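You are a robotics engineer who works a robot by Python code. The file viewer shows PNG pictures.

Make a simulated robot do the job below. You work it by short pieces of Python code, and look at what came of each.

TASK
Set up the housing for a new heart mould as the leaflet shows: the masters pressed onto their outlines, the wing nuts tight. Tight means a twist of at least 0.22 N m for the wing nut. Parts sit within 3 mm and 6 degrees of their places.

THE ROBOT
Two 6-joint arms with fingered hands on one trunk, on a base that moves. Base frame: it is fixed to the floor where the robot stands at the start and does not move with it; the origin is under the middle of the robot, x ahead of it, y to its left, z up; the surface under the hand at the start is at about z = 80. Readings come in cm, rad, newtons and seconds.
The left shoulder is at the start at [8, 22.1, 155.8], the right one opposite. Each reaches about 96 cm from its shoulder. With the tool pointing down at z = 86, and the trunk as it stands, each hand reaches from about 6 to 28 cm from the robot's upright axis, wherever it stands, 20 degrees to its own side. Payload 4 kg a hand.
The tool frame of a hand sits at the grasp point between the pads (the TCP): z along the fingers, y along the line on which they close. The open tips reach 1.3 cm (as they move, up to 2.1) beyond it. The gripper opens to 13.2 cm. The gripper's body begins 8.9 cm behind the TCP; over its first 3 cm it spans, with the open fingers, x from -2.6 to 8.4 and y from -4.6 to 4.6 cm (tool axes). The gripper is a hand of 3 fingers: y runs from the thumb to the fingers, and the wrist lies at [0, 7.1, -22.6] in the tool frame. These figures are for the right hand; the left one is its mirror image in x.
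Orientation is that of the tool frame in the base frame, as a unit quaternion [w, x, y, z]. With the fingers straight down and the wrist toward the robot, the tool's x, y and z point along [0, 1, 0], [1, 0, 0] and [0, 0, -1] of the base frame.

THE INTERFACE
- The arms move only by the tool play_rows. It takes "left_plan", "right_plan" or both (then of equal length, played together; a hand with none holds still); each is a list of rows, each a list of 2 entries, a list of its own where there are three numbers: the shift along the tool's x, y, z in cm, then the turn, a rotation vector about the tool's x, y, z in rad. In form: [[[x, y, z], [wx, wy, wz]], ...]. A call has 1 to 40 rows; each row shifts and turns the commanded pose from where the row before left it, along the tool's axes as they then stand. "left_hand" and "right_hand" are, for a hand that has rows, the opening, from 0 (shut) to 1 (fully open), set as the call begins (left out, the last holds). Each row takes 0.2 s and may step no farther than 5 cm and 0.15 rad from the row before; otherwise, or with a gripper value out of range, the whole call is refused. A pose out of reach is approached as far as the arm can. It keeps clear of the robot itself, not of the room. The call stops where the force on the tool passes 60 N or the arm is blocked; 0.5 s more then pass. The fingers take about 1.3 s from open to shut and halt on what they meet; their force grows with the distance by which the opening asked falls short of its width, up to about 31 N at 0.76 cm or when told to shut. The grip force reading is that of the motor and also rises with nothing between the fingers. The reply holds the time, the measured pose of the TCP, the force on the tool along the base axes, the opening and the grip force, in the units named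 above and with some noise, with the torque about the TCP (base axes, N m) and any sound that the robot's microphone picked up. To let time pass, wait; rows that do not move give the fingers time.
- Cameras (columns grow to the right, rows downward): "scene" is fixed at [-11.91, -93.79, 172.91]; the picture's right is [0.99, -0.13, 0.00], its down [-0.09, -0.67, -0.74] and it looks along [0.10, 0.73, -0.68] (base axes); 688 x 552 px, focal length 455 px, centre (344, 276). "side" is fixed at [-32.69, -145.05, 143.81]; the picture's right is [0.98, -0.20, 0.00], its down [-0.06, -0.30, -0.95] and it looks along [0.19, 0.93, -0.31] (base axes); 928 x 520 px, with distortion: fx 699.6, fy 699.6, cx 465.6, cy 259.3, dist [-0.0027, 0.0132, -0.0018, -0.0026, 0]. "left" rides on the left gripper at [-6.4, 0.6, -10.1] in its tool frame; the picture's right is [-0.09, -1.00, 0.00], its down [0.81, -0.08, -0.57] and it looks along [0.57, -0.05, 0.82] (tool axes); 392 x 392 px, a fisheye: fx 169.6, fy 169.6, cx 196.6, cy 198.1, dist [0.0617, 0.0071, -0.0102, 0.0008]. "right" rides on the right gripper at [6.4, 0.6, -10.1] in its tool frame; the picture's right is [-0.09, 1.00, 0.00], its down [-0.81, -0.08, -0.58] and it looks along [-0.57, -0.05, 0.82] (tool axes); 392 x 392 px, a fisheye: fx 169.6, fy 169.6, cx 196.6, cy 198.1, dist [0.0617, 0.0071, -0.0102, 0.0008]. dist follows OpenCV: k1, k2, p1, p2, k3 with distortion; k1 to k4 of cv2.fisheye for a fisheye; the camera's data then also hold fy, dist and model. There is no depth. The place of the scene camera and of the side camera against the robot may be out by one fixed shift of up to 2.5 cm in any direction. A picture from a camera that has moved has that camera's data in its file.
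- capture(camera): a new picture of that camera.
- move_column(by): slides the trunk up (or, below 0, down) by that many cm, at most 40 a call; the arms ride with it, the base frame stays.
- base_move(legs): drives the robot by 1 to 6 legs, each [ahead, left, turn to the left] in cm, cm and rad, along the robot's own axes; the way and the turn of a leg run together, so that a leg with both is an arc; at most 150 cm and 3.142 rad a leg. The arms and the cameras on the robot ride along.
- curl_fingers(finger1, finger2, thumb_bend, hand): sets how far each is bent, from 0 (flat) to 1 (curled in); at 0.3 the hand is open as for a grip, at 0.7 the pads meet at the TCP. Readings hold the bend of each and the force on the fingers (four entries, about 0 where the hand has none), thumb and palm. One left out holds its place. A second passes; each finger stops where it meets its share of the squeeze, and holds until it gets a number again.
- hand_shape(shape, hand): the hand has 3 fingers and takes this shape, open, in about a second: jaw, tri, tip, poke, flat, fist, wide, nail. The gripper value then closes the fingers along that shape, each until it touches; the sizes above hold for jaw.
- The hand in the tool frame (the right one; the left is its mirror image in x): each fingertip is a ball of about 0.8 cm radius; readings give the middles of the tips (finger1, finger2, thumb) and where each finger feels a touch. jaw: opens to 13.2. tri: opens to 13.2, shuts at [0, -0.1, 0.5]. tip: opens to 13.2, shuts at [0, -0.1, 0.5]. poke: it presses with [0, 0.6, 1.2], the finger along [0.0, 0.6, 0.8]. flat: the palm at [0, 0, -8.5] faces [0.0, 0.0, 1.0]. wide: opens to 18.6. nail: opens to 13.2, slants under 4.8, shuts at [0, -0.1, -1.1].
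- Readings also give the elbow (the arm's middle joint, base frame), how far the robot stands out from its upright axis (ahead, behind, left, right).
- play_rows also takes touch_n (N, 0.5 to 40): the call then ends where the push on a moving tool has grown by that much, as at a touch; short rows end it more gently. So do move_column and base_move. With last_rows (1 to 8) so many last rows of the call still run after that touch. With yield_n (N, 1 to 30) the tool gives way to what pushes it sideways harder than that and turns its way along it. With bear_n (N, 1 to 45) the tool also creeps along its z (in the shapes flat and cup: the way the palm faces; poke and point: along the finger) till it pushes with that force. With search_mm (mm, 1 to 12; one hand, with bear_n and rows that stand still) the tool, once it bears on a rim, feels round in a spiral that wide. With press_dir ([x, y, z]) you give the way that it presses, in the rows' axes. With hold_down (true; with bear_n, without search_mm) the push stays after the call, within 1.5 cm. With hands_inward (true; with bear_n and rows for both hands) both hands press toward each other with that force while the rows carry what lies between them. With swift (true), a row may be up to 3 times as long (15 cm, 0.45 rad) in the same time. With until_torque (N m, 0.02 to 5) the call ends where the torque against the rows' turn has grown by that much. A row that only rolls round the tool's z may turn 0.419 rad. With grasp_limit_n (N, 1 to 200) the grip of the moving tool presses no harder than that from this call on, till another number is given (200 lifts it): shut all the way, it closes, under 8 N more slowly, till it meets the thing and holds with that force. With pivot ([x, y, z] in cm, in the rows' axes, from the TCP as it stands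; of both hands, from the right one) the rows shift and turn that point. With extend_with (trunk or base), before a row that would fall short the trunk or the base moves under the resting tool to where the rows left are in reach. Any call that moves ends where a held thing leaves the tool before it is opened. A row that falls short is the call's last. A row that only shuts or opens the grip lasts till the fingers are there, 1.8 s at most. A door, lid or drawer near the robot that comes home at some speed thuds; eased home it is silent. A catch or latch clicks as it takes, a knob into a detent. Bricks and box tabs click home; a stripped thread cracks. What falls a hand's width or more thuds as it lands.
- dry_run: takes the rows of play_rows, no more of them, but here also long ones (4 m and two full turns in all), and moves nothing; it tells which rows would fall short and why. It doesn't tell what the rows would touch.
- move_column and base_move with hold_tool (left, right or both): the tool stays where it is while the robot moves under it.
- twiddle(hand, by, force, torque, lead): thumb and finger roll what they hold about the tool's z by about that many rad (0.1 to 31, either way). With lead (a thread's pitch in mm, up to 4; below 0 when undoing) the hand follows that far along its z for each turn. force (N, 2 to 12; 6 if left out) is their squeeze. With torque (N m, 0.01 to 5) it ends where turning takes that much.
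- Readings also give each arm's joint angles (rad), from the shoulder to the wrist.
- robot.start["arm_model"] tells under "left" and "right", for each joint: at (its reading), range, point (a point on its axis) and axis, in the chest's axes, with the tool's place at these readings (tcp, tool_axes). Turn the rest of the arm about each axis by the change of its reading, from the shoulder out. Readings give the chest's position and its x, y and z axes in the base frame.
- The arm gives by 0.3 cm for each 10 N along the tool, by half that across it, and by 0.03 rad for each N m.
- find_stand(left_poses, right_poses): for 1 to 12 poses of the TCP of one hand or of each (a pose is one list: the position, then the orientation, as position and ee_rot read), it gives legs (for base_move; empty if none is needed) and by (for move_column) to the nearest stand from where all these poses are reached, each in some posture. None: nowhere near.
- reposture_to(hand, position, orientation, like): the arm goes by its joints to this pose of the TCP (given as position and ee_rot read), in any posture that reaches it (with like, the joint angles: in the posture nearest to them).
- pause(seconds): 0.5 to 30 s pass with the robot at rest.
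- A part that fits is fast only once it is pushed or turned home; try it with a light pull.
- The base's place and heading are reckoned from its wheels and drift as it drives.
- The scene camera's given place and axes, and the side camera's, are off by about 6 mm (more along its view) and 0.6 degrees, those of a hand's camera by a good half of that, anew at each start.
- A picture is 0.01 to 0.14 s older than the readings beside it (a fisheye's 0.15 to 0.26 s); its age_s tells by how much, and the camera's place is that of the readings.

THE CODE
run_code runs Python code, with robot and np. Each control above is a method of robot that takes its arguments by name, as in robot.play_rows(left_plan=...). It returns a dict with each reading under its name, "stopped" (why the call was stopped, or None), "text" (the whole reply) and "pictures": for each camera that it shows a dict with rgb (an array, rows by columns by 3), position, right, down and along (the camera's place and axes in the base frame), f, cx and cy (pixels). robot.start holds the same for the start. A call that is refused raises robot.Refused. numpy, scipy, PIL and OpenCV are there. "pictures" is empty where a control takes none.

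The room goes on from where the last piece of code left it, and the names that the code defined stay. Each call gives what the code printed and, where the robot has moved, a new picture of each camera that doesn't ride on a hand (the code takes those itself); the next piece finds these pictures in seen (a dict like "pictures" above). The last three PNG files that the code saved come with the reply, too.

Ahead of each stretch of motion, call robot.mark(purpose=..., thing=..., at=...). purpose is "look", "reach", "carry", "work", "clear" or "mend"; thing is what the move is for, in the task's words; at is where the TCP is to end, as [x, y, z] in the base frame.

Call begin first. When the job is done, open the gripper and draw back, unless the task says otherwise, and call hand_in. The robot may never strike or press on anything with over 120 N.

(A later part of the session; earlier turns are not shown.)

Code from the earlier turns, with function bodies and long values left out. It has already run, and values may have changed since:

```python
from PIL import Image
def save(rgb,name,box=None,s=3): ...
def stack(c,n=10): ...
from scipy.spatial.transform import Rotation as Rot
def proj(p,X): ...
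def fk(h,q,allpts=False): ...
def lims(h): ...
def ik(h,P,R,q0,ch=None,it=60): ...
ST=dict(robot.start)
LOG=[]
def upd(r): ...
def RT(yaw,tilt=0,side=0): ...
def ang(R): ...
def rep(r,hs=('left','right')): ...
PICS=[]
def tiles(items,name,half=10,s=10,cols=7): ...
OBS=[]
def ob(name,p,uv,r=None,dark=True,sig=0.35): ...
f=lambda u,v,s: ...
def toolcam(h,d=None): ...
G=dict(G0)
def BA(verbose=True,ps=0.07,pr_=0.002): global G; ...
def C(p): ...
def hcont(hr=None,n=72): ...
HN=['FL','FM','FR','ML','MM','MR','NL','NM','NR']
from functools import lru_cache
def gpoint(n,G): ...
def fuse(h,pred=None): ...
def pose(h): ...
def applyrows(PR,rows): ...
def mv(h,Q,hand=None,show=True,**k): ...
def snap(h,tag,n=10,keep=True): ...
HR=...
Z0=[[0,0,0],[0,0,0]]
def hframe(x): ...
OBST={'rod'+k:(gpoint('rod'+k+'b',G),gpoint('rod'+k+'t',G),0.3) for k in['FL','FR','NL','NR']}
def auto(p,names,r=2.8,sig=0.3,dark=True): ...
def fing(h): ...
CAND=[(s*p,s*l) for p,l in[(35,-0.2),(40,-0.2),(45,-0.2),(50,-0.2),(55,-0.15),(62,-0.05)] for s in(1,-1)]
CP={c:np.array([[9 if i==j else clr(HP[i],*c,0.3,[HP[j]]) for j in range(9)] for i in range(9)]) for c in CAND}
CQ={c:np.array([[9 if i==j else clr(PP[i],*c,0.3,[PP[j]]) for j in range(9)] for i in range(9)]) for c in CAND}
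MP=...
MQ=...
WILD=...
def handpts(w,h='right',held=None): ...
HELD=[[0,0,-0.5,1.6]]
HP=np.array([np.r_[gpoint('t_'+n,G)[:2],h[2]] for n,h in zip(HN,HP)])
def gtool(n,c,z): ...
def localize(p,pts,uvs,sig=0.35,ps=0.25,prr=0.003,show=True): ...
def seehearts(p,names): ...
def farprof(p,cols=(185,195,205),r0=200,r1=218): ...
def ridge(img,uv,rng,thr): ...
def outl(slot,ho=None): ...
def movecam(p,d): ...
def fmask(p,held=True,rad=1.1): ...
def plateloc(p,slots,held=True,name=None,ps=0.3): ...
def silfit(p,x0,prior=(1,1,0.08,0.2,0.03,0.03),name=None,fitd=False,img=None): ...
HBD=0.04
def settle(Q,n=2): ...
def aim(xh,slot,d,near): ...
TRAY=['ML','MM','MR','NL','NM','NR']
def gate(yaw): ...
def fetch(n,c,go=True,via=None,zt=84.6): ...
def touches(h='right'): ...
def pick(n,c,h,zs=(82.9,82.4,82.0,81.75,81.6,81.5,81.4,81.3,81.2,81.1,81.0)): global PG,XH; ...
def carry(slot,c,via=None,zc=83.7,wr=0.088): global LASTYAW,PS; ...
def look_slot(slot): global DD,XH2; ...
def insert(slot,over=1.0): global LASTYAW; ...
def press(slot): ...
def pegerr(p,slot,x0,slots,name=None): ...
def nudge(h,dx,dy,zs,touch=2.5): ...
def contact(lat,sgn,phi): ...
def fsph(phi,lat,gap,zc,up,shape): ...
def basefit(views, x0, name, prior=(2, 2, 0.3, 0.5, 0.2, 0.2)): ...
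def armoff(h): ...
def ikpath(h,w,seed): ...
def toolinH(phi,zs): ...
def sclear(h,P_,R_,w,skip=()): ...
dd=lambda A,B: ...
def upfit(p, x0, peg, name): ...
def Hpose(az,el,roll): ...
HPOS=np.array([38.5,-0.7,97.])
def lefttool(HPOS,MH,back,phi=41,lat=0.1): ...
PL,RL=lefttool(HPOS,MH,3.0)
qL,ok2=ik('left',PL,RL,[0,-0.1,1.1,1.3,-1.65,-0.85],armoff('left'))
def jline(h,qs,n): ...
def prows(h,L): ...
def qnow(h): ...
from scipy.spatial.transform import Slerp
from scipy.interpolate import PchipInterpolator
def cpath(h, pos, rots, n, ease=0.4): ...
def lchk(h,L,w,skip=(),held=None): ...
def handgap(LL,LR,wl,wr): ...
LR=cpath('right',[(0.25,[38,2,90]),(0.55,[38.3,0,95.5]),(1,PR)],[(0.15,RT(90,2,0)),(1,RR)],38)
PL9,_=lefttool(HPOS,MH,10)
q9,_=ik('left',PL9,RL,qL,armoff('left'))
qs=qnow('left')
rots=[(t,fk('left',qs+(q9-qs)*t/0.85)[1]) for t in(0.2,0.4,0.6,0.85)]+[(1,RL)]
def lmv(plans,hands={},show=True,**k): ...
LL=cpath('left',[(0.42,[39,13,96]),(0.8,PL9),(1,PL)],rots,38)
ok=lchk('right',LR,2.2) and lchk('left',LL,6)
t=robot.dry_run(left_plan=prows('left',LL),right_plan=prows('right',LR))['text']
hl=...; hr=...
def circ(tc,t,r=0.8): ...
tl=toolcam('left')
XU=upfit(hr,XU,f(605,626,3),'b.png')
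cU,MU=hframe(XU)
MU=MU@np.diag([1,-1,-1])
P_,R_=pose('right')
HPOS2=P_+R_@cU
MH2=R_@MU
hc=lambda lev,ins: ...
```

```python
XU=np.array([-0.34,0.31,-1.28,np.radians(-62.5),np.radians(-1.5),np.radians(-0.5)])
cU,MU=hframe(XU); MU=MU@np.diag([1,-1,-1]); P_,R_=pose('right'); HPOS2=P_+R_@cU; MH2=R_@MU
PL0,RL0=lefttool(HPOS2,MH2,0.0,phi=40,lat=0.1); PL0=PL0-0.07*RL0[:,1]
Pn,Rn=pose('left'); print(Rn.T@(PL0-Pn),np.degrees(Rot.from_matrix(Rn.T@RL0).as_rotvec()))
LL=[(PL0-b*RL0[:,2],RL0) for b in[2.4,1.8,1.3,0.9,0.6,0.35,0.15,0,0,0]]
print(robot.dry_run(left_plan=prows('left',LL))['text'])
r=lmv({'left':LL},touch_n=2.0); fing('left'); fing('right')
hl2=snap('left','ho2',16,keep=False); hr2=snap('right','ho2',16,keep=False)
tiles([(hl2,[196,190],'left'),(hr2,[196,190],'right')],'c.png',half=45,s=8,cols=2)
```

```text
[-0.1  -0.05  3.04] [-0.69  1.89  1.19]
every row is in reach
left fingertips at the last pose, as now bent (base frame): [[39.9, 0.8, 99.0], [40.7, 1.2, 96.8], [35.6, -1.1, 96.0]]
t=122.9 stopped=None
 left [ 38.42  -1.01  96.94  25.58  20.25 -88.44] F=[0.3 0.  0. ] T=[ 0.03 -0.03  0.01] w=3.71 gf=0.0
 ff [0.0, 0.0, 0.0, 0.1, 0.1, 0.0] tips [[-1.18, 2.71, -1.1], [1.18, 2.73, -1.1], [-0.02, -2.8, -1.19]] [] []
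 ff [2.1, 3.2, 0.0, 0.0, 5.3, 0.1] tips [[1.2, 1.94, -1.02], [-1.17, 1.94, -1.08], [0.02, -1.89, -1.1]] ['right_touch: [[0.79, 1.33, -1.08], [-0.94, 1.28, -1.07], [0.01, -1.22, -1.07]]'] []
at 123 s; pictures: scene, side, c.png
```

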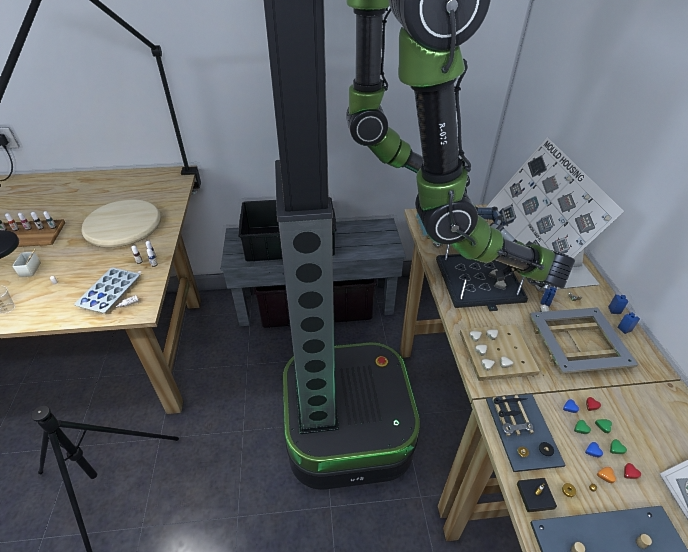

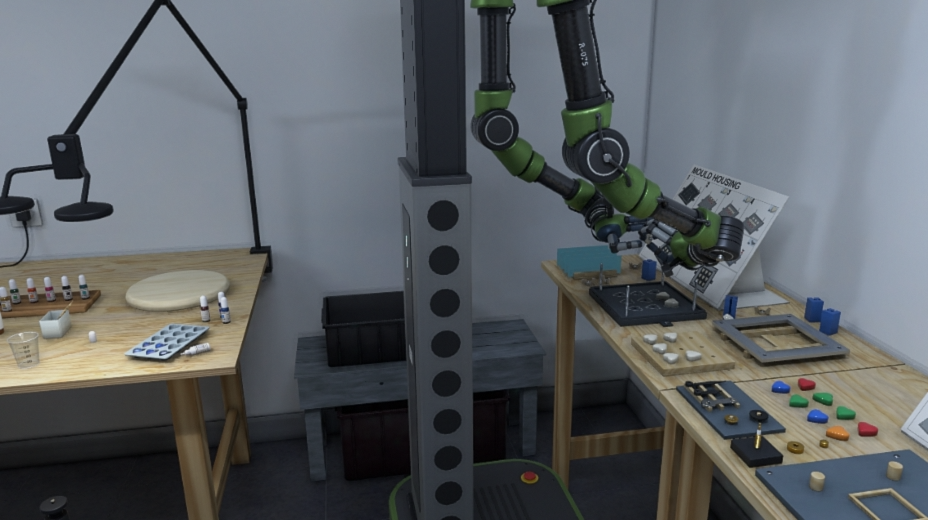

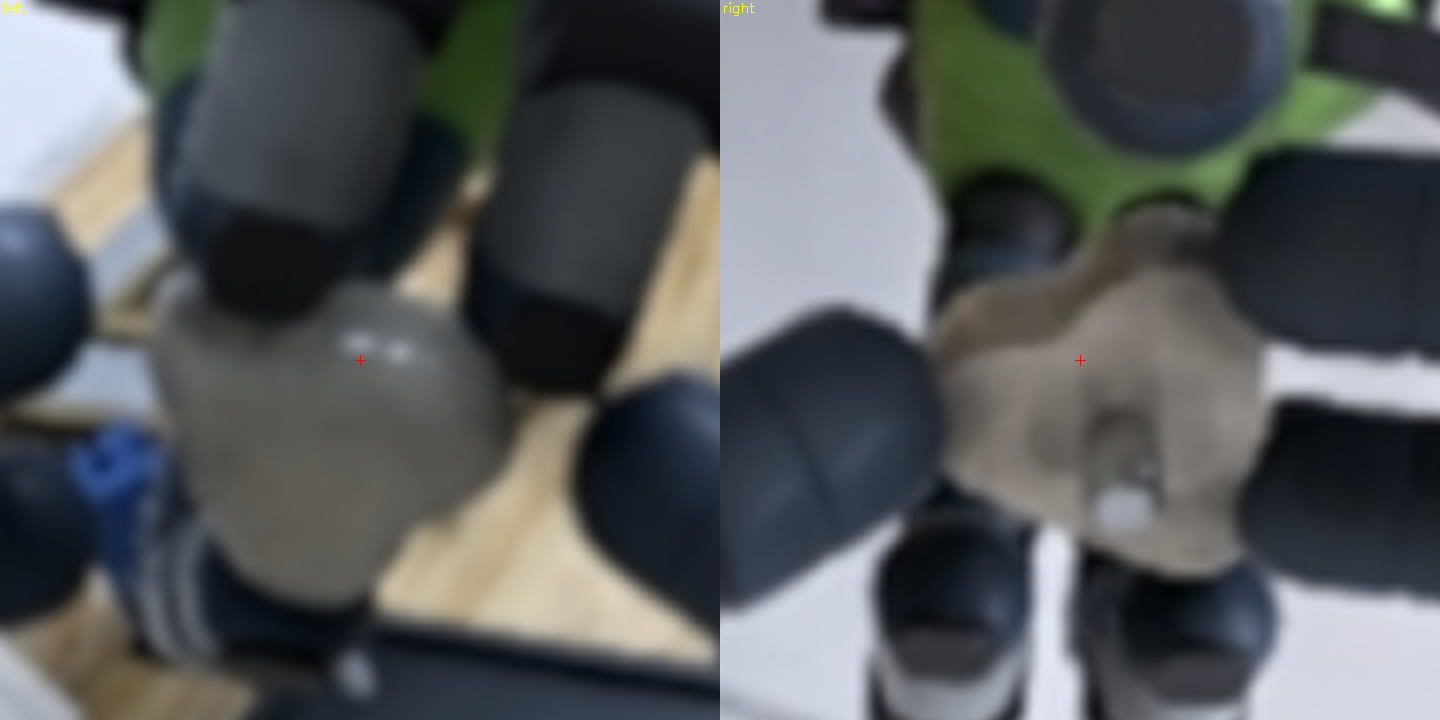

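```python
r=lmv({'left':[Z0]*6},{'left':0},grasp_limit_n=6); rep(r,['right']); fing('left'); fing('right')
hl3=snap('left','ho3',16,keep=False); hr3=snap('right','ho3',16,keep=False)
tiles([(hl3,[196,190],'left'),(hr3,[196,190],'right')],'c.png',half=45,s=8,cols=2)
Pl,Rl=pose('left'); P_,R_=pose('right'); H0=P_+R_@cU; M0=R_@MU
print('left tips in master frame',(np.array(ST['left_fingertips'])@Rl.T+Pl-H0)@M0)
print('left touches',[None if t is None else (Rl@t+Pl-H0)@M0 for t in touches('left')])
print('right tips',(np.array(ST['right_fingertips'])@R_.T+P_-H0)@M0)
```

```text
t=125.5 stopped=None
 left [ 38.41  -1.    96.95  25.56  20.31 -88.58] F=[0.5 0.4 0.3] T=[-0.01 -0.05 -0.02] w=2.35 gf=5.8
t=125.5 stopped=None
 right [  37.88    0.32   96.65 -153.92   57.26  -90.24] F=[-1.7  0.   0. ] T=[ 0.    0.08 -0.01] w=2.12 gf=5.7
 ff [2.2, 1.9, 0.1, 0.0, 3.6, 0.1] tips [[-1.2, 2.16, -1.14], [1.27, 1.48, -1.07], [0.01, -2.26, -1.23]] ['left_touch: [[-1.12, 1.44, -1.03], [1.04, 0.91, -0.75], [-0.44, -1.71, -1.14]]'] []
 ff [4.1, 3.2, 0.1, 0.1, 5.5, 0.0] tips [[1.2, 1.94, -1.02], [-1.17, 1.94, -1.08], [-0.01, -1.92, -1.16]] ['right_touch: [[1.04, 1.36, -0.8], [-0.94, 1.34, -1.08], [-0.1, -1.26, -1.19]]'] []
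left tips in master frame [[ 2.2   0.34  1.01]
 [ 0.09  1.8   0.92]
 [-1.97 -1.56  1.1 ]]
left touches [array([ 1.59, -0.06,  0.9 ]), array([-0.2 ,  1.26,  0.6 ]), array([-1.26, -1.56,  1.01])]
right tips [[-0.62 -2.15  0.29]
 [ 1.48 -1.06  0.25]
 [-1.32  1.83  0.06]]
at 126 s; pictures: scene, side, c.png
```

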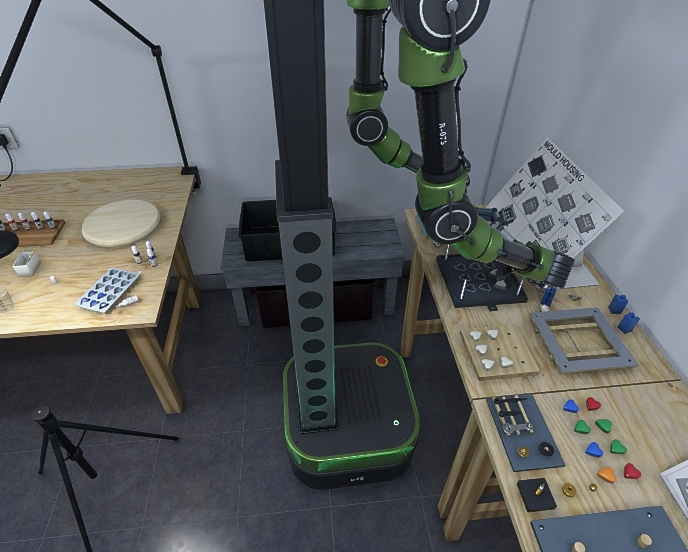

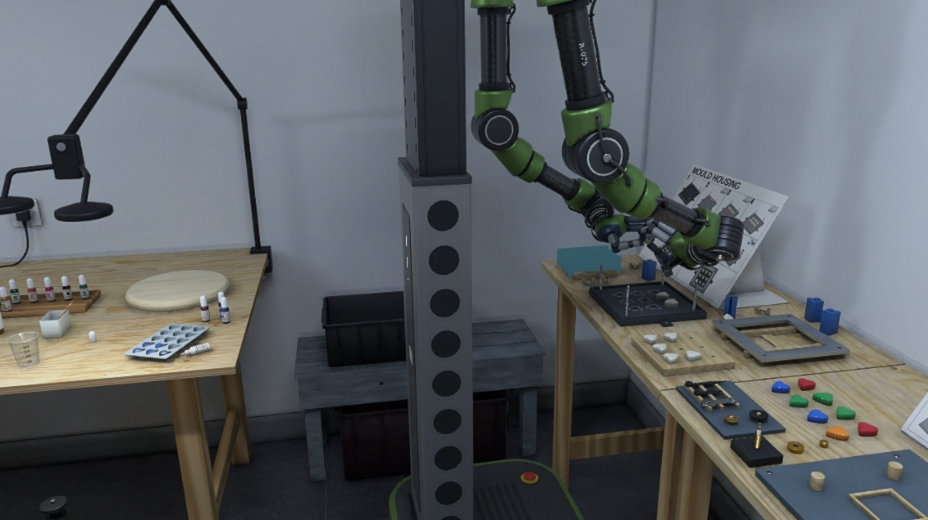

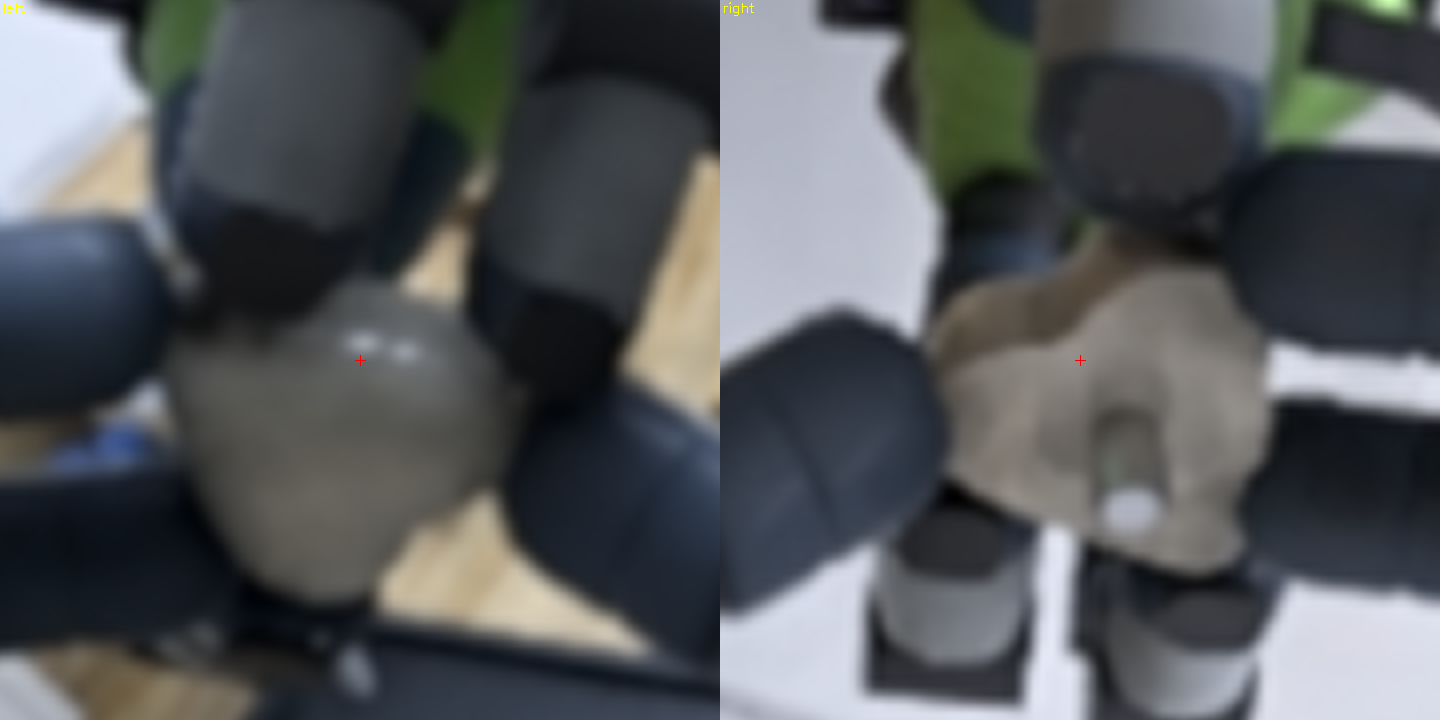

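```python
r=lmv({'right':[Z0]*4},{'right':2.75/13.2}); rep(r,['left']); fing('left'); fing('right')
hl4=snap('left','ho4',16,keep=False); hr4=snap('right','ho4',16,keep=False)
tiles([(hl4,[196,190],'left'),(hr4,[196,190],'right')],'c.png',half=45,s=8,cols=2)
```

```text
t=126.9 stopped=None
 right [  37.9     0.27   96.68 -153.85   57.22  -90.33] F=[ 0.4 -0.9  0.8] T=[-0.03  0.    0.02] w=2.75 gf=0.1
t=126.9 stopped=None
 left [ 38.41  -1.    96.95  25.56  20.31 -88.58] F=[-0.4 -0.7 -0.1] T=[ 0.01  0.01 -0.02] w=2.21 gf=4.2
 ff [1.4, 1.3, 0.0, 0.0, 2.8, 0.0] tips [[-1.17, 2.08, -1.11], [1.12, 1.4, -1.08], [0.02, -2.2, -1.17]] ['left_touch: [[-1.09, 1.34, -1.03], [0.79, 0.88, -0.9], [-0.21, -1.5, -1.08]]'] []
 ff [0.1, 0.0, 0.1, 0.1, 0.0, 0.0] tips [[1.19, 2.26, -1.1], [-1.24, 2.14, -1.02], [-0.01, -2.26, -1.18]] [] []
at 127 s; pictures: scene, side, c.png
```

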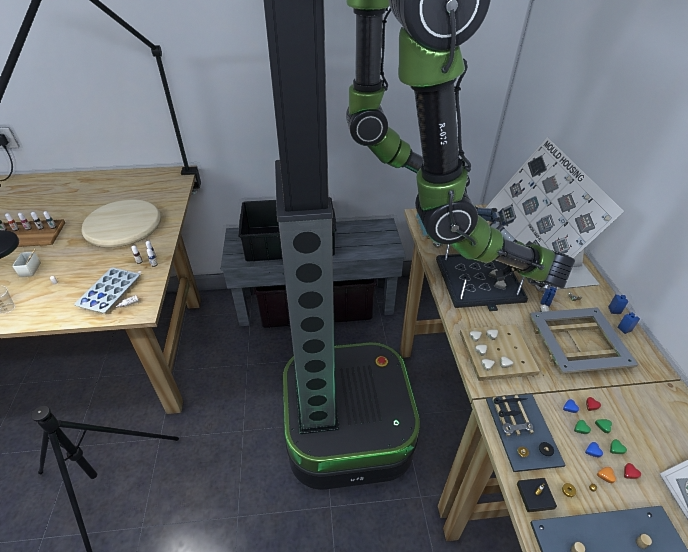

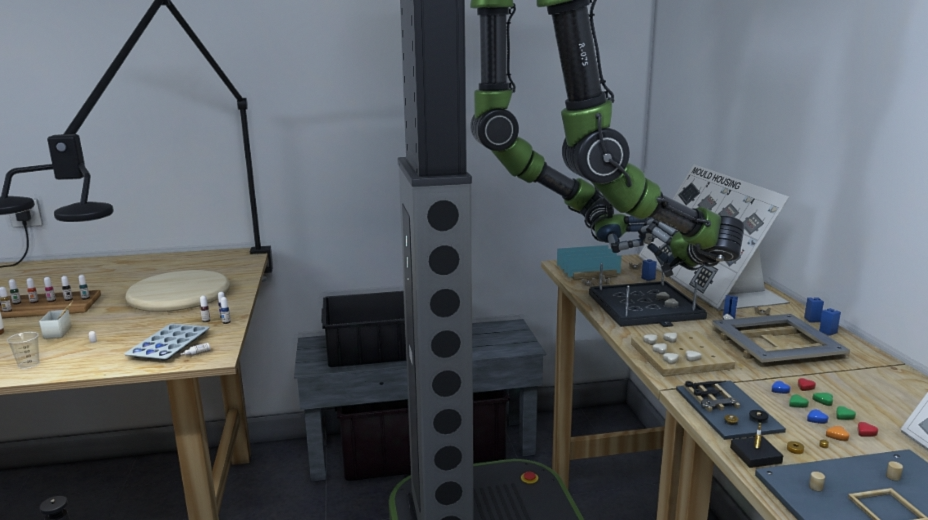

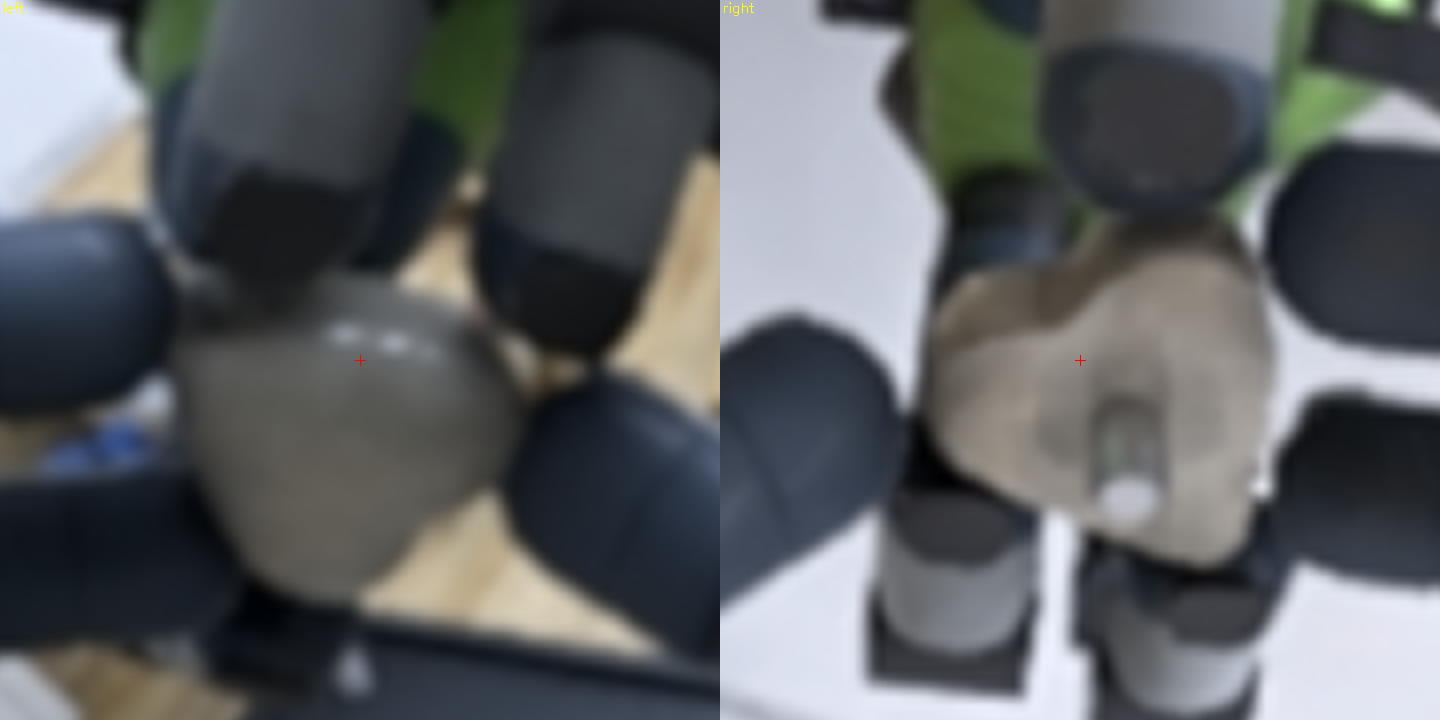

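```python
TZ=G['tz']; HP=np.array([np.r_[gpoint('t_'+n,G)[:2],h[2]] for n,h in zip(HN,HP)])
@lru_cache(None)
def best(rem,done):
    if len(done)==9: return (0,())
    row=len(done)//3; out=(1e9,())
    for s_ in WILD:
        if s_//3==row and s_ not in done and (s_!=3 or len(done)==3) and (s_==3 or len(done)==8):
            nx=best(rem,tuple(sorted(done+(s_,))))
            if nx[0]<out[0]: out=(nx[0],(('wild',None,HN[s_]),)+nx[1])
    if len(done)==3: return out
    for i in rem:
        rest=tuple(j for j in rem if j!=i)
        for c in CAND:
            a=min([CP[c][i,j] for j in rest]+[9])
            if a<0.05 or MP[c][i]<0.05: continue
            for s_ in range(3*row,3*row+3):
                if s_ in done or s_ in WILD or MQ[c][s_]<0.1: continue
                b=min([CQ[c][s_,j] for j in done]+[9])
                if b<0.2: continue
                nx=best(rest,tuple(sorted(done+(s_,))))
                cost=nx[0]+0.1/min(a,.7)**2+0.1/min(b,.7)**2+0.004/min(MP[c][i],.25)**2+0.004/min(MQ[c][s_],.3)**2+abs(abs(c[0])-47)*0.02
                if cost<out[0]: out=(cost,((HN[i],c,HN[s_],round(float(a),2),round(float(b),2),round(float(MP[c][i]),2),round(float(MQ[c][s_]),2)),)+nx[1])
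    return out
for WILD in[(3,6),(3,7),(3,8)]:
    best.cache_clear(); b=best(tuple(HN.index(n) for n in TRAY),(1,2)); print(WILD,b[0])
    for x in b[1]: print('  ',x)
```

```text
(3, 6) 4.4058762157544615
   ('MR', (-45, 0.2), 'FL', 1.42, 0.65, 0.2, 0.46)
   ('wild', None, 'ML')
   ('ML', (50, -0.2), 'MR', 1.76, 0.84, 0.42, 0.19)
   ('NM', (-35, 0.2), 'MM', 1.9, 0.76, 0.08, 0.52)
   ('NR', (-50, 0.2), 'NR', 4.65, 1.53, 0.1, 0.58)
   ('NL', (-45, 0.2), 'NM', 9.0, 0.65, 0.12, 0.15)
   ('wild', None, 'NL')
(3, 7) 3.9989927253481357
   ('MR', (-45, 0.2), 'FL', 1.42, 0.65, 0.2, 0.46)
   ('wild', None, 'ML')
   ('ML', (50, -0.2), 'MR', 1.76, 0.84, 0.42, 0.19)
   ('NL', (-40, 0.2), 'MM', 1.1, 0.55, 0.11, 0.53)
   ('NR', (-50, 0.2), 'NR', 0.91, 1.53, 0.1, 0.58)
   ('NM', (55, -0.15), 'NL', 9.0, 1.7, 0.58, 0.19)
   ('wild', None, 'NM')
(3, 8) 4.39064411735849
   ('MR', (-45, 0.2), 'FL', 1.42, 0.65, 0.2, 0.46)
   ('wild', None, 'ML')
   ('ML', (50, -0.2), 'MR', 1.76, 0.84, 0.42, 0.19)
   ('NM', (-35, 0.2), 'MM', 1.9, 0.76, 0.08, 0.52)
   ('NR', (55, -0.15), 'NL', 2.83, 1.7, 0.5, 0.19)
   ('NL', (-40, 0.2), 'NM', 9.0, 0.55, 0.11, 0.25)
   ('wild', None, 'NR')
at 127 s; pictures: none, as the robot has not moved
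```

```python
np.set_printoptions(precision=3,suppress=True,linewidth=170)
sc=stack('scene',6); sd=stack('side',6)
save(sc['rgb'],'a.png',box=(290,140,560,360),s=4); save(sd['rgb'],'b.png',box=(500,160,850,400),s=3)
pl_=snap('left','now',keep=False); pr_=snap('right','now',keep=False)
Image.fromarray(np.clip(np.hstack([pl_['rgb'],pr_['rgb']]),0,255).astype(np.uint8)).resize((1568,784),Image.BICUBIC).save('c.png')
for h in('left','right'): print(h,pose(h),qnow(h),lims(h).T); fing(h)
print(ST['text'])
print(OBST); print(HELD)
```

```text
left (array([38.407, -1.004, 96.952]), array([[ 0.302,  0.846,  0.439],
       [ 0.172,  0.405, -0.898],
       [-0.938,  0.347, -0.023]])) [ 0.002 -0.129  1.166  1.251 -1.63  -0.828] [[-1.867 -1.152  0.035 -2.862 -2.007 -3.002]
 [ 1.867  2.164  2.566  2.862  2.007  3.002]]
 ff [1.4, 1.3, 0.0, 0.0, 2.8, 0.0] tips [[-1.17, 2.08, -1.11], [1.12, 1.4, -1.08], [0.02, -2.2, -1.17]] ['left_touch: [[-1.09, 1.34, -1.03], [0.79, 0.88, -0.9], [-0.21, -1.5, -1.08]]'] []
right (array([37.898,  0.269, 96.68 ]), array([[-0.757, -0.486, -0.436],
       [-0.365, -0.239,  0.9  ],
       [-0.541,  0.841,  0.003]])) [-0.012  0.095  1.007  1.047 -1.338 -2.674] [[-1.867 -1.152  0.035 -2.862 -2.007 -3.002]
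 [ 1.867  2.164  2.566  2.862  2.007  3.002]]
 ff [0.1, 0.0, 0.1, 0.1, 0.0, 0.0] tips [[1.19, 2.26, -1.1], [-1.24, 2.14, -1.02], [-0.01, -2.26, -1.18]] [] []
t: 126.9
left_position: [38.33, -0.9, 96.98]
left_ee_rot: [0.649, 0.479, 0.531, -0.26]
left_contact_force: [-0.4, -0.7, -0.1]
left_mean force: [0.59, -0.03, 0.11]
left_wrist_torque: [0.01, 0.01, -0.02]
left_width: 2.21
left_finger_force: 4.2
left_shape: nail
left_bend: [0.68, 0.72, 0.48]
left_finger forces: [1.4, 1.3, 0.0, 0.0, 2.8, 0.0]
left_fingertips: [[-1.17, 2.08, -1.11], [1.12, 1.4, -1.08], [0.02, -2.2, -1.17]]
left_touch: [[-1.09, 1.34, -1.03], [0.79, 0.88, -0.9], [-0.21, -1.5, -1.08]]
left_joint angles: [0.002, -0.129, 0.0, 1.164, 1.253, -1.627, -0.836]
left_elbow: [6.87, 22.15, 120.76]
right_position: [37.94, 0.32, 96.68]
right_ee_rot: [0.043, -0.346, 0.615, 0.707]
right_contact_force: [0.4, -0.9, 0.8]
right_mean force: [-0.46, 0.06, 0.32]
right_wrist_torque: [-0.03, 0.0, 0.02]
right_width: 2.75
right_finger_force: 0.1
right_shape: nail
right_bend: [0.66, 0.67, 0.48]
right_finger forces: [0.1, 0.0, 0.1, 0.1, 0.0, 0.0]
right_fingertips: [[1.19, 2.26, -1.1], [-1.24, 2.14, -1.02], [-0.01, -2.26, -1.18]]
right_joint angles: [-0.012, 0.093, 0.0, 1.011, 1.049, -1.335, -2.679]
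right_elbow: [15.51, -21.81, 121.31]
right joints allow a turn about the tool's z of: [1.396, -0.175]
trunk travel left (down, up): [-83.6, 0.4]
robot x, y, heading: [-0.24, -0.15, -0.0]
stands out: [49.4, 29.0, 29.3, 29.3]
chest position: [0.22, 0.0, 158.37]
chest axes: [[1.0, 0.0, -0.0015], [0.0, 1.0, 0.0], [0.0015, 0.0, 1.0]]
{'rodFL': (array([46.998,  7.287, 81.787]), array([46.998,  7.287, 88.743]), 0.3), 'rodFR': (array([46.623, -9.109, 81.787]), array([46.623, -9.109, 88.743]), 0.3), 'rodNL': (array([30.602,  7.661, 81.787]), array([30.602,  7.661, 88.743]), 0.3), 'rodNR': (array([30.228, -8.734, 81.787]), array([30.228, -8.734, 88.743]), 0.3), 'pA': (array([ 54.201, -11.894,  80.426]), array([ 54.201, -11.894,  84.426]), 1.9), 'pB': (array([ 71.494, -17.236,  80.427]), array([ 71.494, -17.236,  84.427]), 1.9), 'pC': (array([ 70.398, -23.853,  80.426]), array([ 70.398, -23.853,  84.426]), 1.9), 'pD': (array([47.79 , 16.962, 80.427]), array([47.79 , 16.962, 84.427]), 1.9), 'rack': (array([32., 27., 82.]), array([38., 27., 82.]), 5.5)}
[[0, 0, -0.5, 1.6]]
at 127 s; pictures: a.png, b.png, c.png
```

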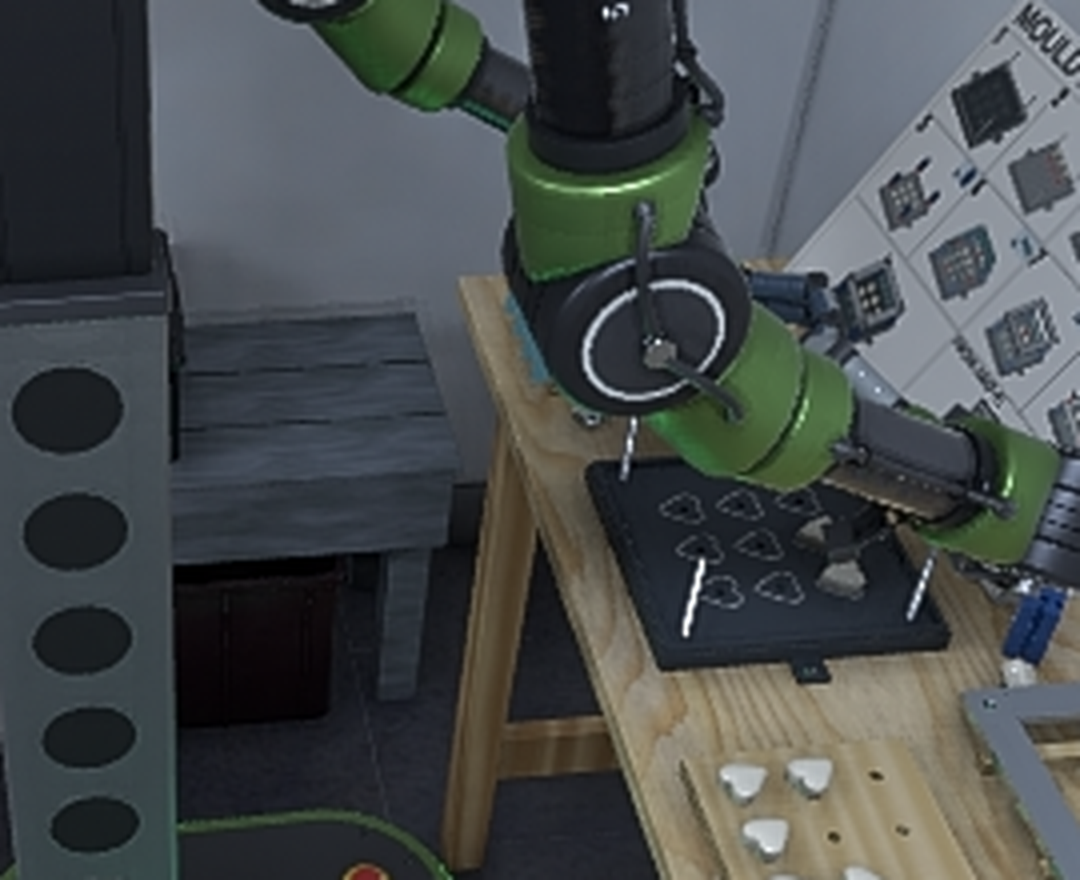

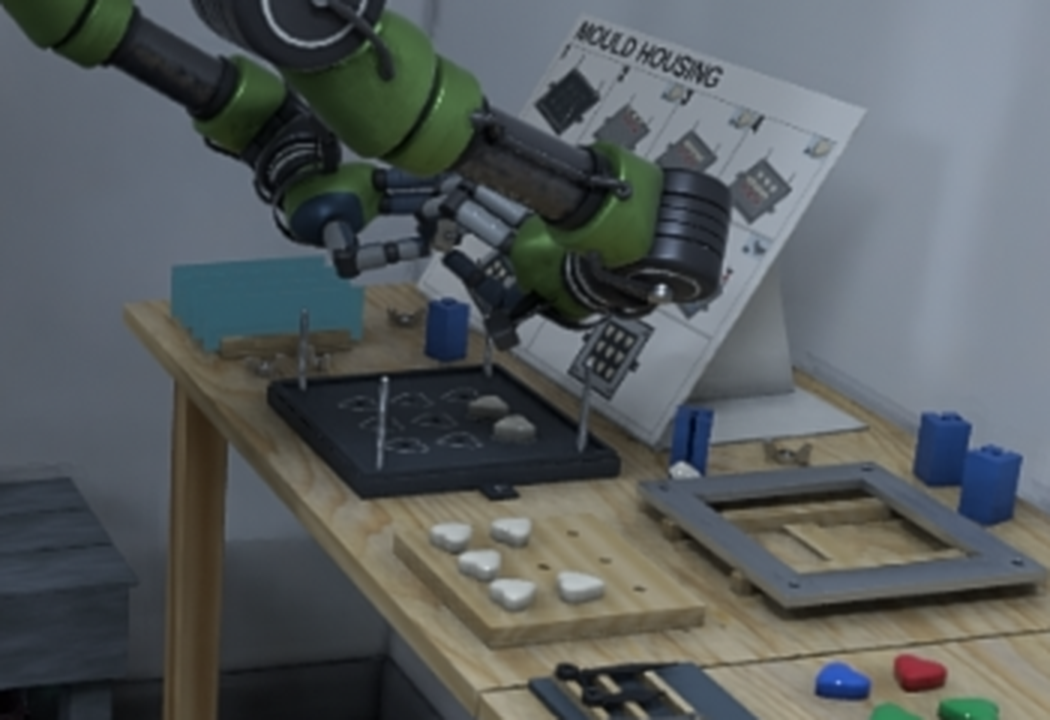

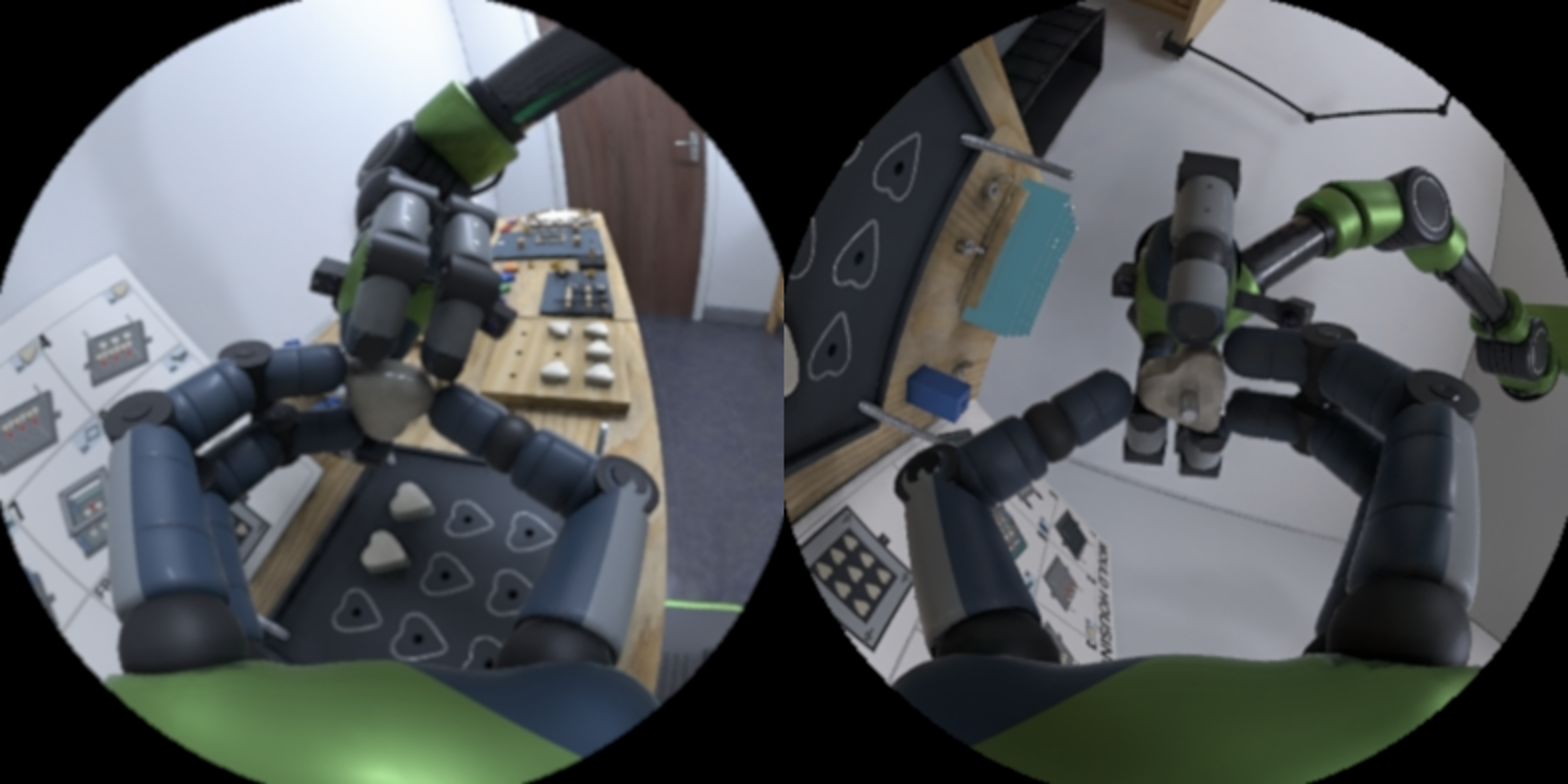

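```python
w=gtool('MR',(-45,0.2),83.5); print(w, HP[HN.index('MR')])
for l in LOG[::-1]:
    pass
# IK solutions for the tray pose
def iks(h,P,R,n=60,ch=None):
    off=armoff(h) if ch is None else ch; L=lims(h); rng=np.random.default_rng(0); out=[]
    for i in range(n):
        q0=rng.uniform(L[:,0],L[:,1])*[0.4,0.4,0.6,1,1,1]
        q,ok=ik(h,P,R,q0,off,it=100)
        if not ok: continue
        q=(q+np.pi)%(2*np.pi)-np.pi
        if (q>L[:,0]-.3).all() and (q<L[:,1]+.3).all() and not any(np.abs(q-o).max()<0.05 for o in out): out.append(q)
    return [(q,round(float(np.minimum(q-L[:,0],L[:,1]-q).min()),2)) for q in out]
for s in iks('right',w[:3],RT(*w[3:])): print(s)
print('left wait')
for s in iks('left',[35,25,92],RT(-110)): print(s)
print('left ML')
for s in iks('left',[38.7,3.8,84],RT(-141)): print(s)
```

```text
[ 33.827 -31.607  83.5   -65.004   0.      0.   ] [ 33.698 -31.803  -0.349]
(array([ 0.505, -0.059,  1.303, -2.742,  1.821, -2.527]), 0.12)
(array([ 0.505, -0.059,  1.302,  0.399, -1.821,  0.614]), 0.19)
left wait
(array([-0.149, -0.336,  1.812,  2.445,  1.372,  1.477]), 0.42)
(array([-0.149, -0.336,  1.811, -0.697, -1.372, -1.665]), 0.64)
left ML
(array([-0.734, -0.034,  1.293,  2.407,  1.236,  1.656]), 0.45)
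(array([-0.734, -0.034,  1.293, -0.734, -1.236, -1.485]), 0.77)
at 127 s; pictures: none, as the robot has not moved
```

```python
def qof(h,P,R,seed):
    q,ok=ik(h,P,R,np.array(seed,float),armoff(h),it=200); assert ok; return q
def jpath(h,qs,ts,n,ease=0.3):
    off=armoff(h); u=np.linspace(0,1,n+1)[1:]; u=(1-ease)*u+ease*(1-np.cos(np.pi*u))/2
    return [(lambda P,R:(P+off,R))(*fk(h,q)) for q in PchipInterpolator(ts,np.array(qs))(u)]
PR,RR=pose('right'); PL,RL=pose('left')
q0=qnow('right'); q1=qof('right',PR-RR[:,2]*2.0,RR,q0); q2=qof('right',PR-RR[:,2]*5.5,RR,q0)
qe=qof('right',w[:3],RT(*w[3:]),[0.505,-0.059,1.302,0.399,-1.821,0.614]); qa=qof('right',w[:3]+[0.5,1,2.5],RT(w[3]+6,2),qe)
LR=jpath('right',[q0,q1,q2,qa,qe],[0,0.10,0.17,0.9,1],38)
for P_,R_ in LR[::2]: print(P_,R_[:,2],ang(R_))
lchk('right',LR,3.5)
ql0=qnow('left'); qle=qof('left',[36,23,93],RT(-115),[-0.149,-0.336,1.811,-0.697,-1.372,-1.665])
LL=jpath('left',[ql0,ql0,qle],[0,0.2,1],38)
for P_,R_ in LL[::2]: print(P_,R_[:,2],ang(R_))
lchk('left',LL,2.2,held=HELD)
print(handgap(LL,LR,2.2,3.5))
```

```text
[37.941  0.131 96.691] [-0.436  0.9    0.004] [-153.803   57.241  -90.389]
[38.278 -0.548 96.685] [-0.436  0.9    0.004] [-153.812   57.237  -90.376]
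[38.846 -1.671 96.672] [-0.436  0.9    0.003] [-153.858   57.21   -90.323]
[40.183 -4.025 96.657] [-0.436  0.9    0.002] [-153.925   57.001  -90.252]
[40.149 -5.603 96.746] [-0.428  0.904  0.011] [-153.621   59.033  -91.199]
[40.19  -6.695 97.125] [-0.38   0.924  0.037] [-152.924   65.578  -95.181]
[40.698 -7.507 97.528] [-0.28   0.958  0.061] [-148.823   76.507 -105.282]
[41.764 -8.239 97.462] [-0.125  0.991  0.047] [-42.958  86.485 140.189]
[43.187 -9.277 96.43 ] [ 0.067  0.997 -0.042] [ 2.902 70.193 82.816]
[ 44.409 -11.088  94.28 ] [ 0.252  0.943 -0.218] [ 1.391 51.486 69.467]
[ 44.748 -13.944  91.444] [ 0.375  0.81  -0.45 ] [-5.148 33.716 57.223]
[ 43.822 -17.646  88.738] [ 0.404  0.614 -0.678] [-14.786  19.056  44.157]
[ 41.796 -21.572  86.853] [ 0.347  0.397 -0.85 ] [-26.379   9.017  30.652]
[ 39.263 -25.05   85.965] [ 0.242  0.207 -0.948] [-38.124   3.75   18.204]
[ 36.895 -27.696  85.795] [ 0.132  0.073 -0.989] [-48.101   1.973   8.474]
[ 35.183 -29.474  85.913] [ 0.053 -0.003 -0.999] [-55.114   1.853   2.383]
[ 34.359 -30.532  86.   ] [ 0.019 -0.029 -0.999] [-58.811   1.999   0.039]
[ 34.101 -31.106  85.38 ] [ 0.011 -0.024 -1.   ] [-61.035   1.517  -0.122]
[ 33.895 -31.461  84.081] [ 0.002 -0.008 -1.   ] [-63.737   0.482  -0.094]
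right n 38 bad [] margins [1.362 1.056 0.857 1.816 0.12  0.244] end [ 0.505 -0.059  1.302  0.399 -1.821  0.614] dq 0.21 step [2.427 0.217] {'rodFR': 1.0, 'lowz': 83.8}
[38.407 -1.004 96.952] [ 0.439 -0.898 -0.023] [ 25.558  20.308 -88.584]
[38.407 -1.004 96.952] [ 0.439 -0.898 -0.023] [ 25.558  20.308 -88.584]
[38.407 -1.004 96.952] [ 0.439 -0.898 -0.023] [ 25.558  20.308 -88.584]
[38.407 -1.004 96.952] [ 0.439 -0.898 -0.023] [ 25.558  20.308 -88.584]
[38.406 -1.004 96.951] [ 0.439 -0.898 -0.023] [ 25.553  20.314 -88.581]
[38.262 -1.04  96.824] [ 0.432 -0.901 -0.029] [ 24.96   21.058 -88.222]
[37.866 -1.124 96.469] [ 0.412 -0.91  -0.045] [ 23.255  23.112 -87.177]
[37.218 -1.206 95.864] [ 0.379 -0.923 -0.074] [ 20.205  26.491 -85.255]
[36.344 -1.196 95.   ] [ 0.332 -0.936 -0.117] [ 15.45   31.071 -82.135]
[35.306 -0.969 93.887] [ 0.273 -0.946 -0.177] [  8.436  36.526 -77.286]
[34.204 -0.379 92.57 ] [ 0.204 -0.945 -0.254] [ -1.649  42.225 -69.908]
[33.169  0.709 91.141] [ 0.13  -0.928 -0.35 ] [-15.716  47.101 -59.089]
[32.35   2.395 89.745] [ 0.058 -0.886 -0.46 ] [-33.87   49.644 -44.708]
[31.879  4.708 88.568] [-0.005 -0.814 -0.58 ] [-53.899  48.459 -28.962]
[31.846  7.594 87.818] [-0.052 -0.711 -0.701] [-72.081  43.312 -15.554]
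[32.27  10.916 87.682] [-0.076 -0.579 -0.812] [-86.441  35.208  -6.446]
[33.091 14.473 88.285] [-0.078 -0.423 -0.903] [-97.261  25.463  -1.352]
[34.185 18.045 89.66 ] [-0.058 -0.255 -0.965] [-105.535   15.123    0.721]
[35.397 21.429 91.74 ] [-0.022 -0.083 -0.996] [-112.131    4.907    0.644]
left n 38 bad [] margins [1.653 0.83  0.735 1.611 0.377 1.299] end [-0.215 -0.322  1.83  -0.691 -1.383 -1.703] dq 0.09 step [2.102 0.12 ] {'rodNL': -0.9, 'rack': 2.8, 'lowz': 85.7}
[ 0.579  0.73   0.993  1.395  1.936  2.973  4.333  5.232  5.873  6.459  6.937  7.355  7.799  8.249  8.769  9.406 10.204 11.194 12.391 13.79  15.374 17.116 18.648 19.855
 21.195 22.557 23.943 25.464 27.105 28.846 30.664 32.481 34.036 35.494 36.984 38.501 40.036 41.414]
at 127 s; pictures: none, as the robot has not moved
```

```python
robot.mark(purpose='clear',thing='heart master',at=(PR-RR[:,2]*4.5).tolist())
r=mv('right',[[[0,0,-d],[0,0,0]] for d in (0.4,0.7,1.0,1.2,1.2)],hand=3.5/13.2); fing('left'); fing('right')
def resamp(L,P0R0,v,w,n=None,e=2):
    Ps=np.array([P0R0[0]]+[l[0] for l in L]); Rs=Rot.from_matrix([P0R0[1]]+[l[1] for l in L])
    ds=np.maximum(np.linalg.norm(np.diff(Ps,axis=0),axis=1)/v,(Rs[:-1].inv()*Rs[1:]).magnitude()/w)+1e-9; s=np.r_[0,np.cumsum(ds)]
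    N=n or int(np.ceil(s[-1]+1.3)); sp=np.ones(N)
    if N>=4: sp[0]=sp[-1]=0.5
    if N>=8: sp[1]=sp[-2]=0.85
    u=np.clip(np.cumsum(sp)/sp.sum()*s[-1],0,s[-1])
    return list(zip(np.array([np.interp(u,s,Ps[:,k]) for k in range(3)]).T,Slerp(s,Rs)(u).as_matrix()))
def mixpath(h,qs,tq,pos,n=200):
    # turns as the joints go, places by a curve of their own
    u=np.linspace(0,1,n+1)[1:]; Rs=[fk(h,q)[1] for q in PchipInterpolator(tq,np.array(qs))(u)]
    Ps=PchipInterpolator([0]+[t for t,_ in pos],np.array([pose(h)[0]]+[p for _,p in pos]))(u)
    return list(zip(Ps,Rs))
q0=qnow('right')
LR=resamp(mixpath('right',[q0,qa,qe],[0,0.92,1],[(0.25,[40,-11,96]),(0.55,[38,-22,91.5]),(0.9,w[:3]+[0.4,1,2.5]),(1,w[:3])]),pose('right'),3,0.14)
lchk('right',LR,3.5)
ql0=qnow('left')
LL=resamp(mixpath('left',[ql0,qle],[0,1],[(0.3,[38,5,96.5]),(0.65,[37.5,14,95]),(1,[36,23,93])]),pose('left'),2,0.09,n=len(LR))
lchk('left',LL,2.2,held=HELD); print(handgap(LL,LR,2.2,3.5))
```

```text
t=129.1 stopped=None
 right [  39.91    -3.701   96.683 -153.832   57.18   -90.357] F=[-0.2  0.1 -0.3] T=[0.   0.   0.02] w=3.51 gf=0.0
 ff [1.5, 1.3, 0.0, 0.0, 2.8, 0.0] tips [[-1.17, 2.08, -1.11], [1.12, 1.4, -1.08], [0.02, -2.2, -1.17]] ['left_touch: [[-1.05, 1.52, -0.9], [0.79, 0.94, -0.89], [-0.22, -1.52, -1.07]]'] []
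 ff [0.0, 0.0, 0.0, 0.0, 0.0, 0.0] tips [[1.2, 2.49, -1.06], [-1.17, 2.51, -0.97], [-0.01, -2.7, -1.24]] [] []
right n 28 bad [18, 19, 20] margins [ 1.364  1.009  0.865  1.869 -0.007  0.319] end [ 0.504 -0.06   1.303  0.4   -1.82   0.615] dq 0.14 step [2.638 0.139] {'rodFR': 1.5, 'lowz': 83.8}
left n 28 bad [] margins [1.653 0.83  0.727 1.655 0.219 1.286] end [-0.215 -0.322  1.83  -0.691 -1.383 -1.703] dq 0.08 step [1.038 0.092] {'rodNL': 3.8, 'lowz': 91.9}
[ 4.503  5.427  6.562  7.748  8.99  10.29  11.468 12.689 13.973 15.344 16.731 18.151 19.715 21.415 23.239 25.173 27.145 28.852 29.539 30.241 30.954 31.926 33.253 34.967
 37.12  39.295 40.803 41.413]
at 129 s; pictures: scene, side
```

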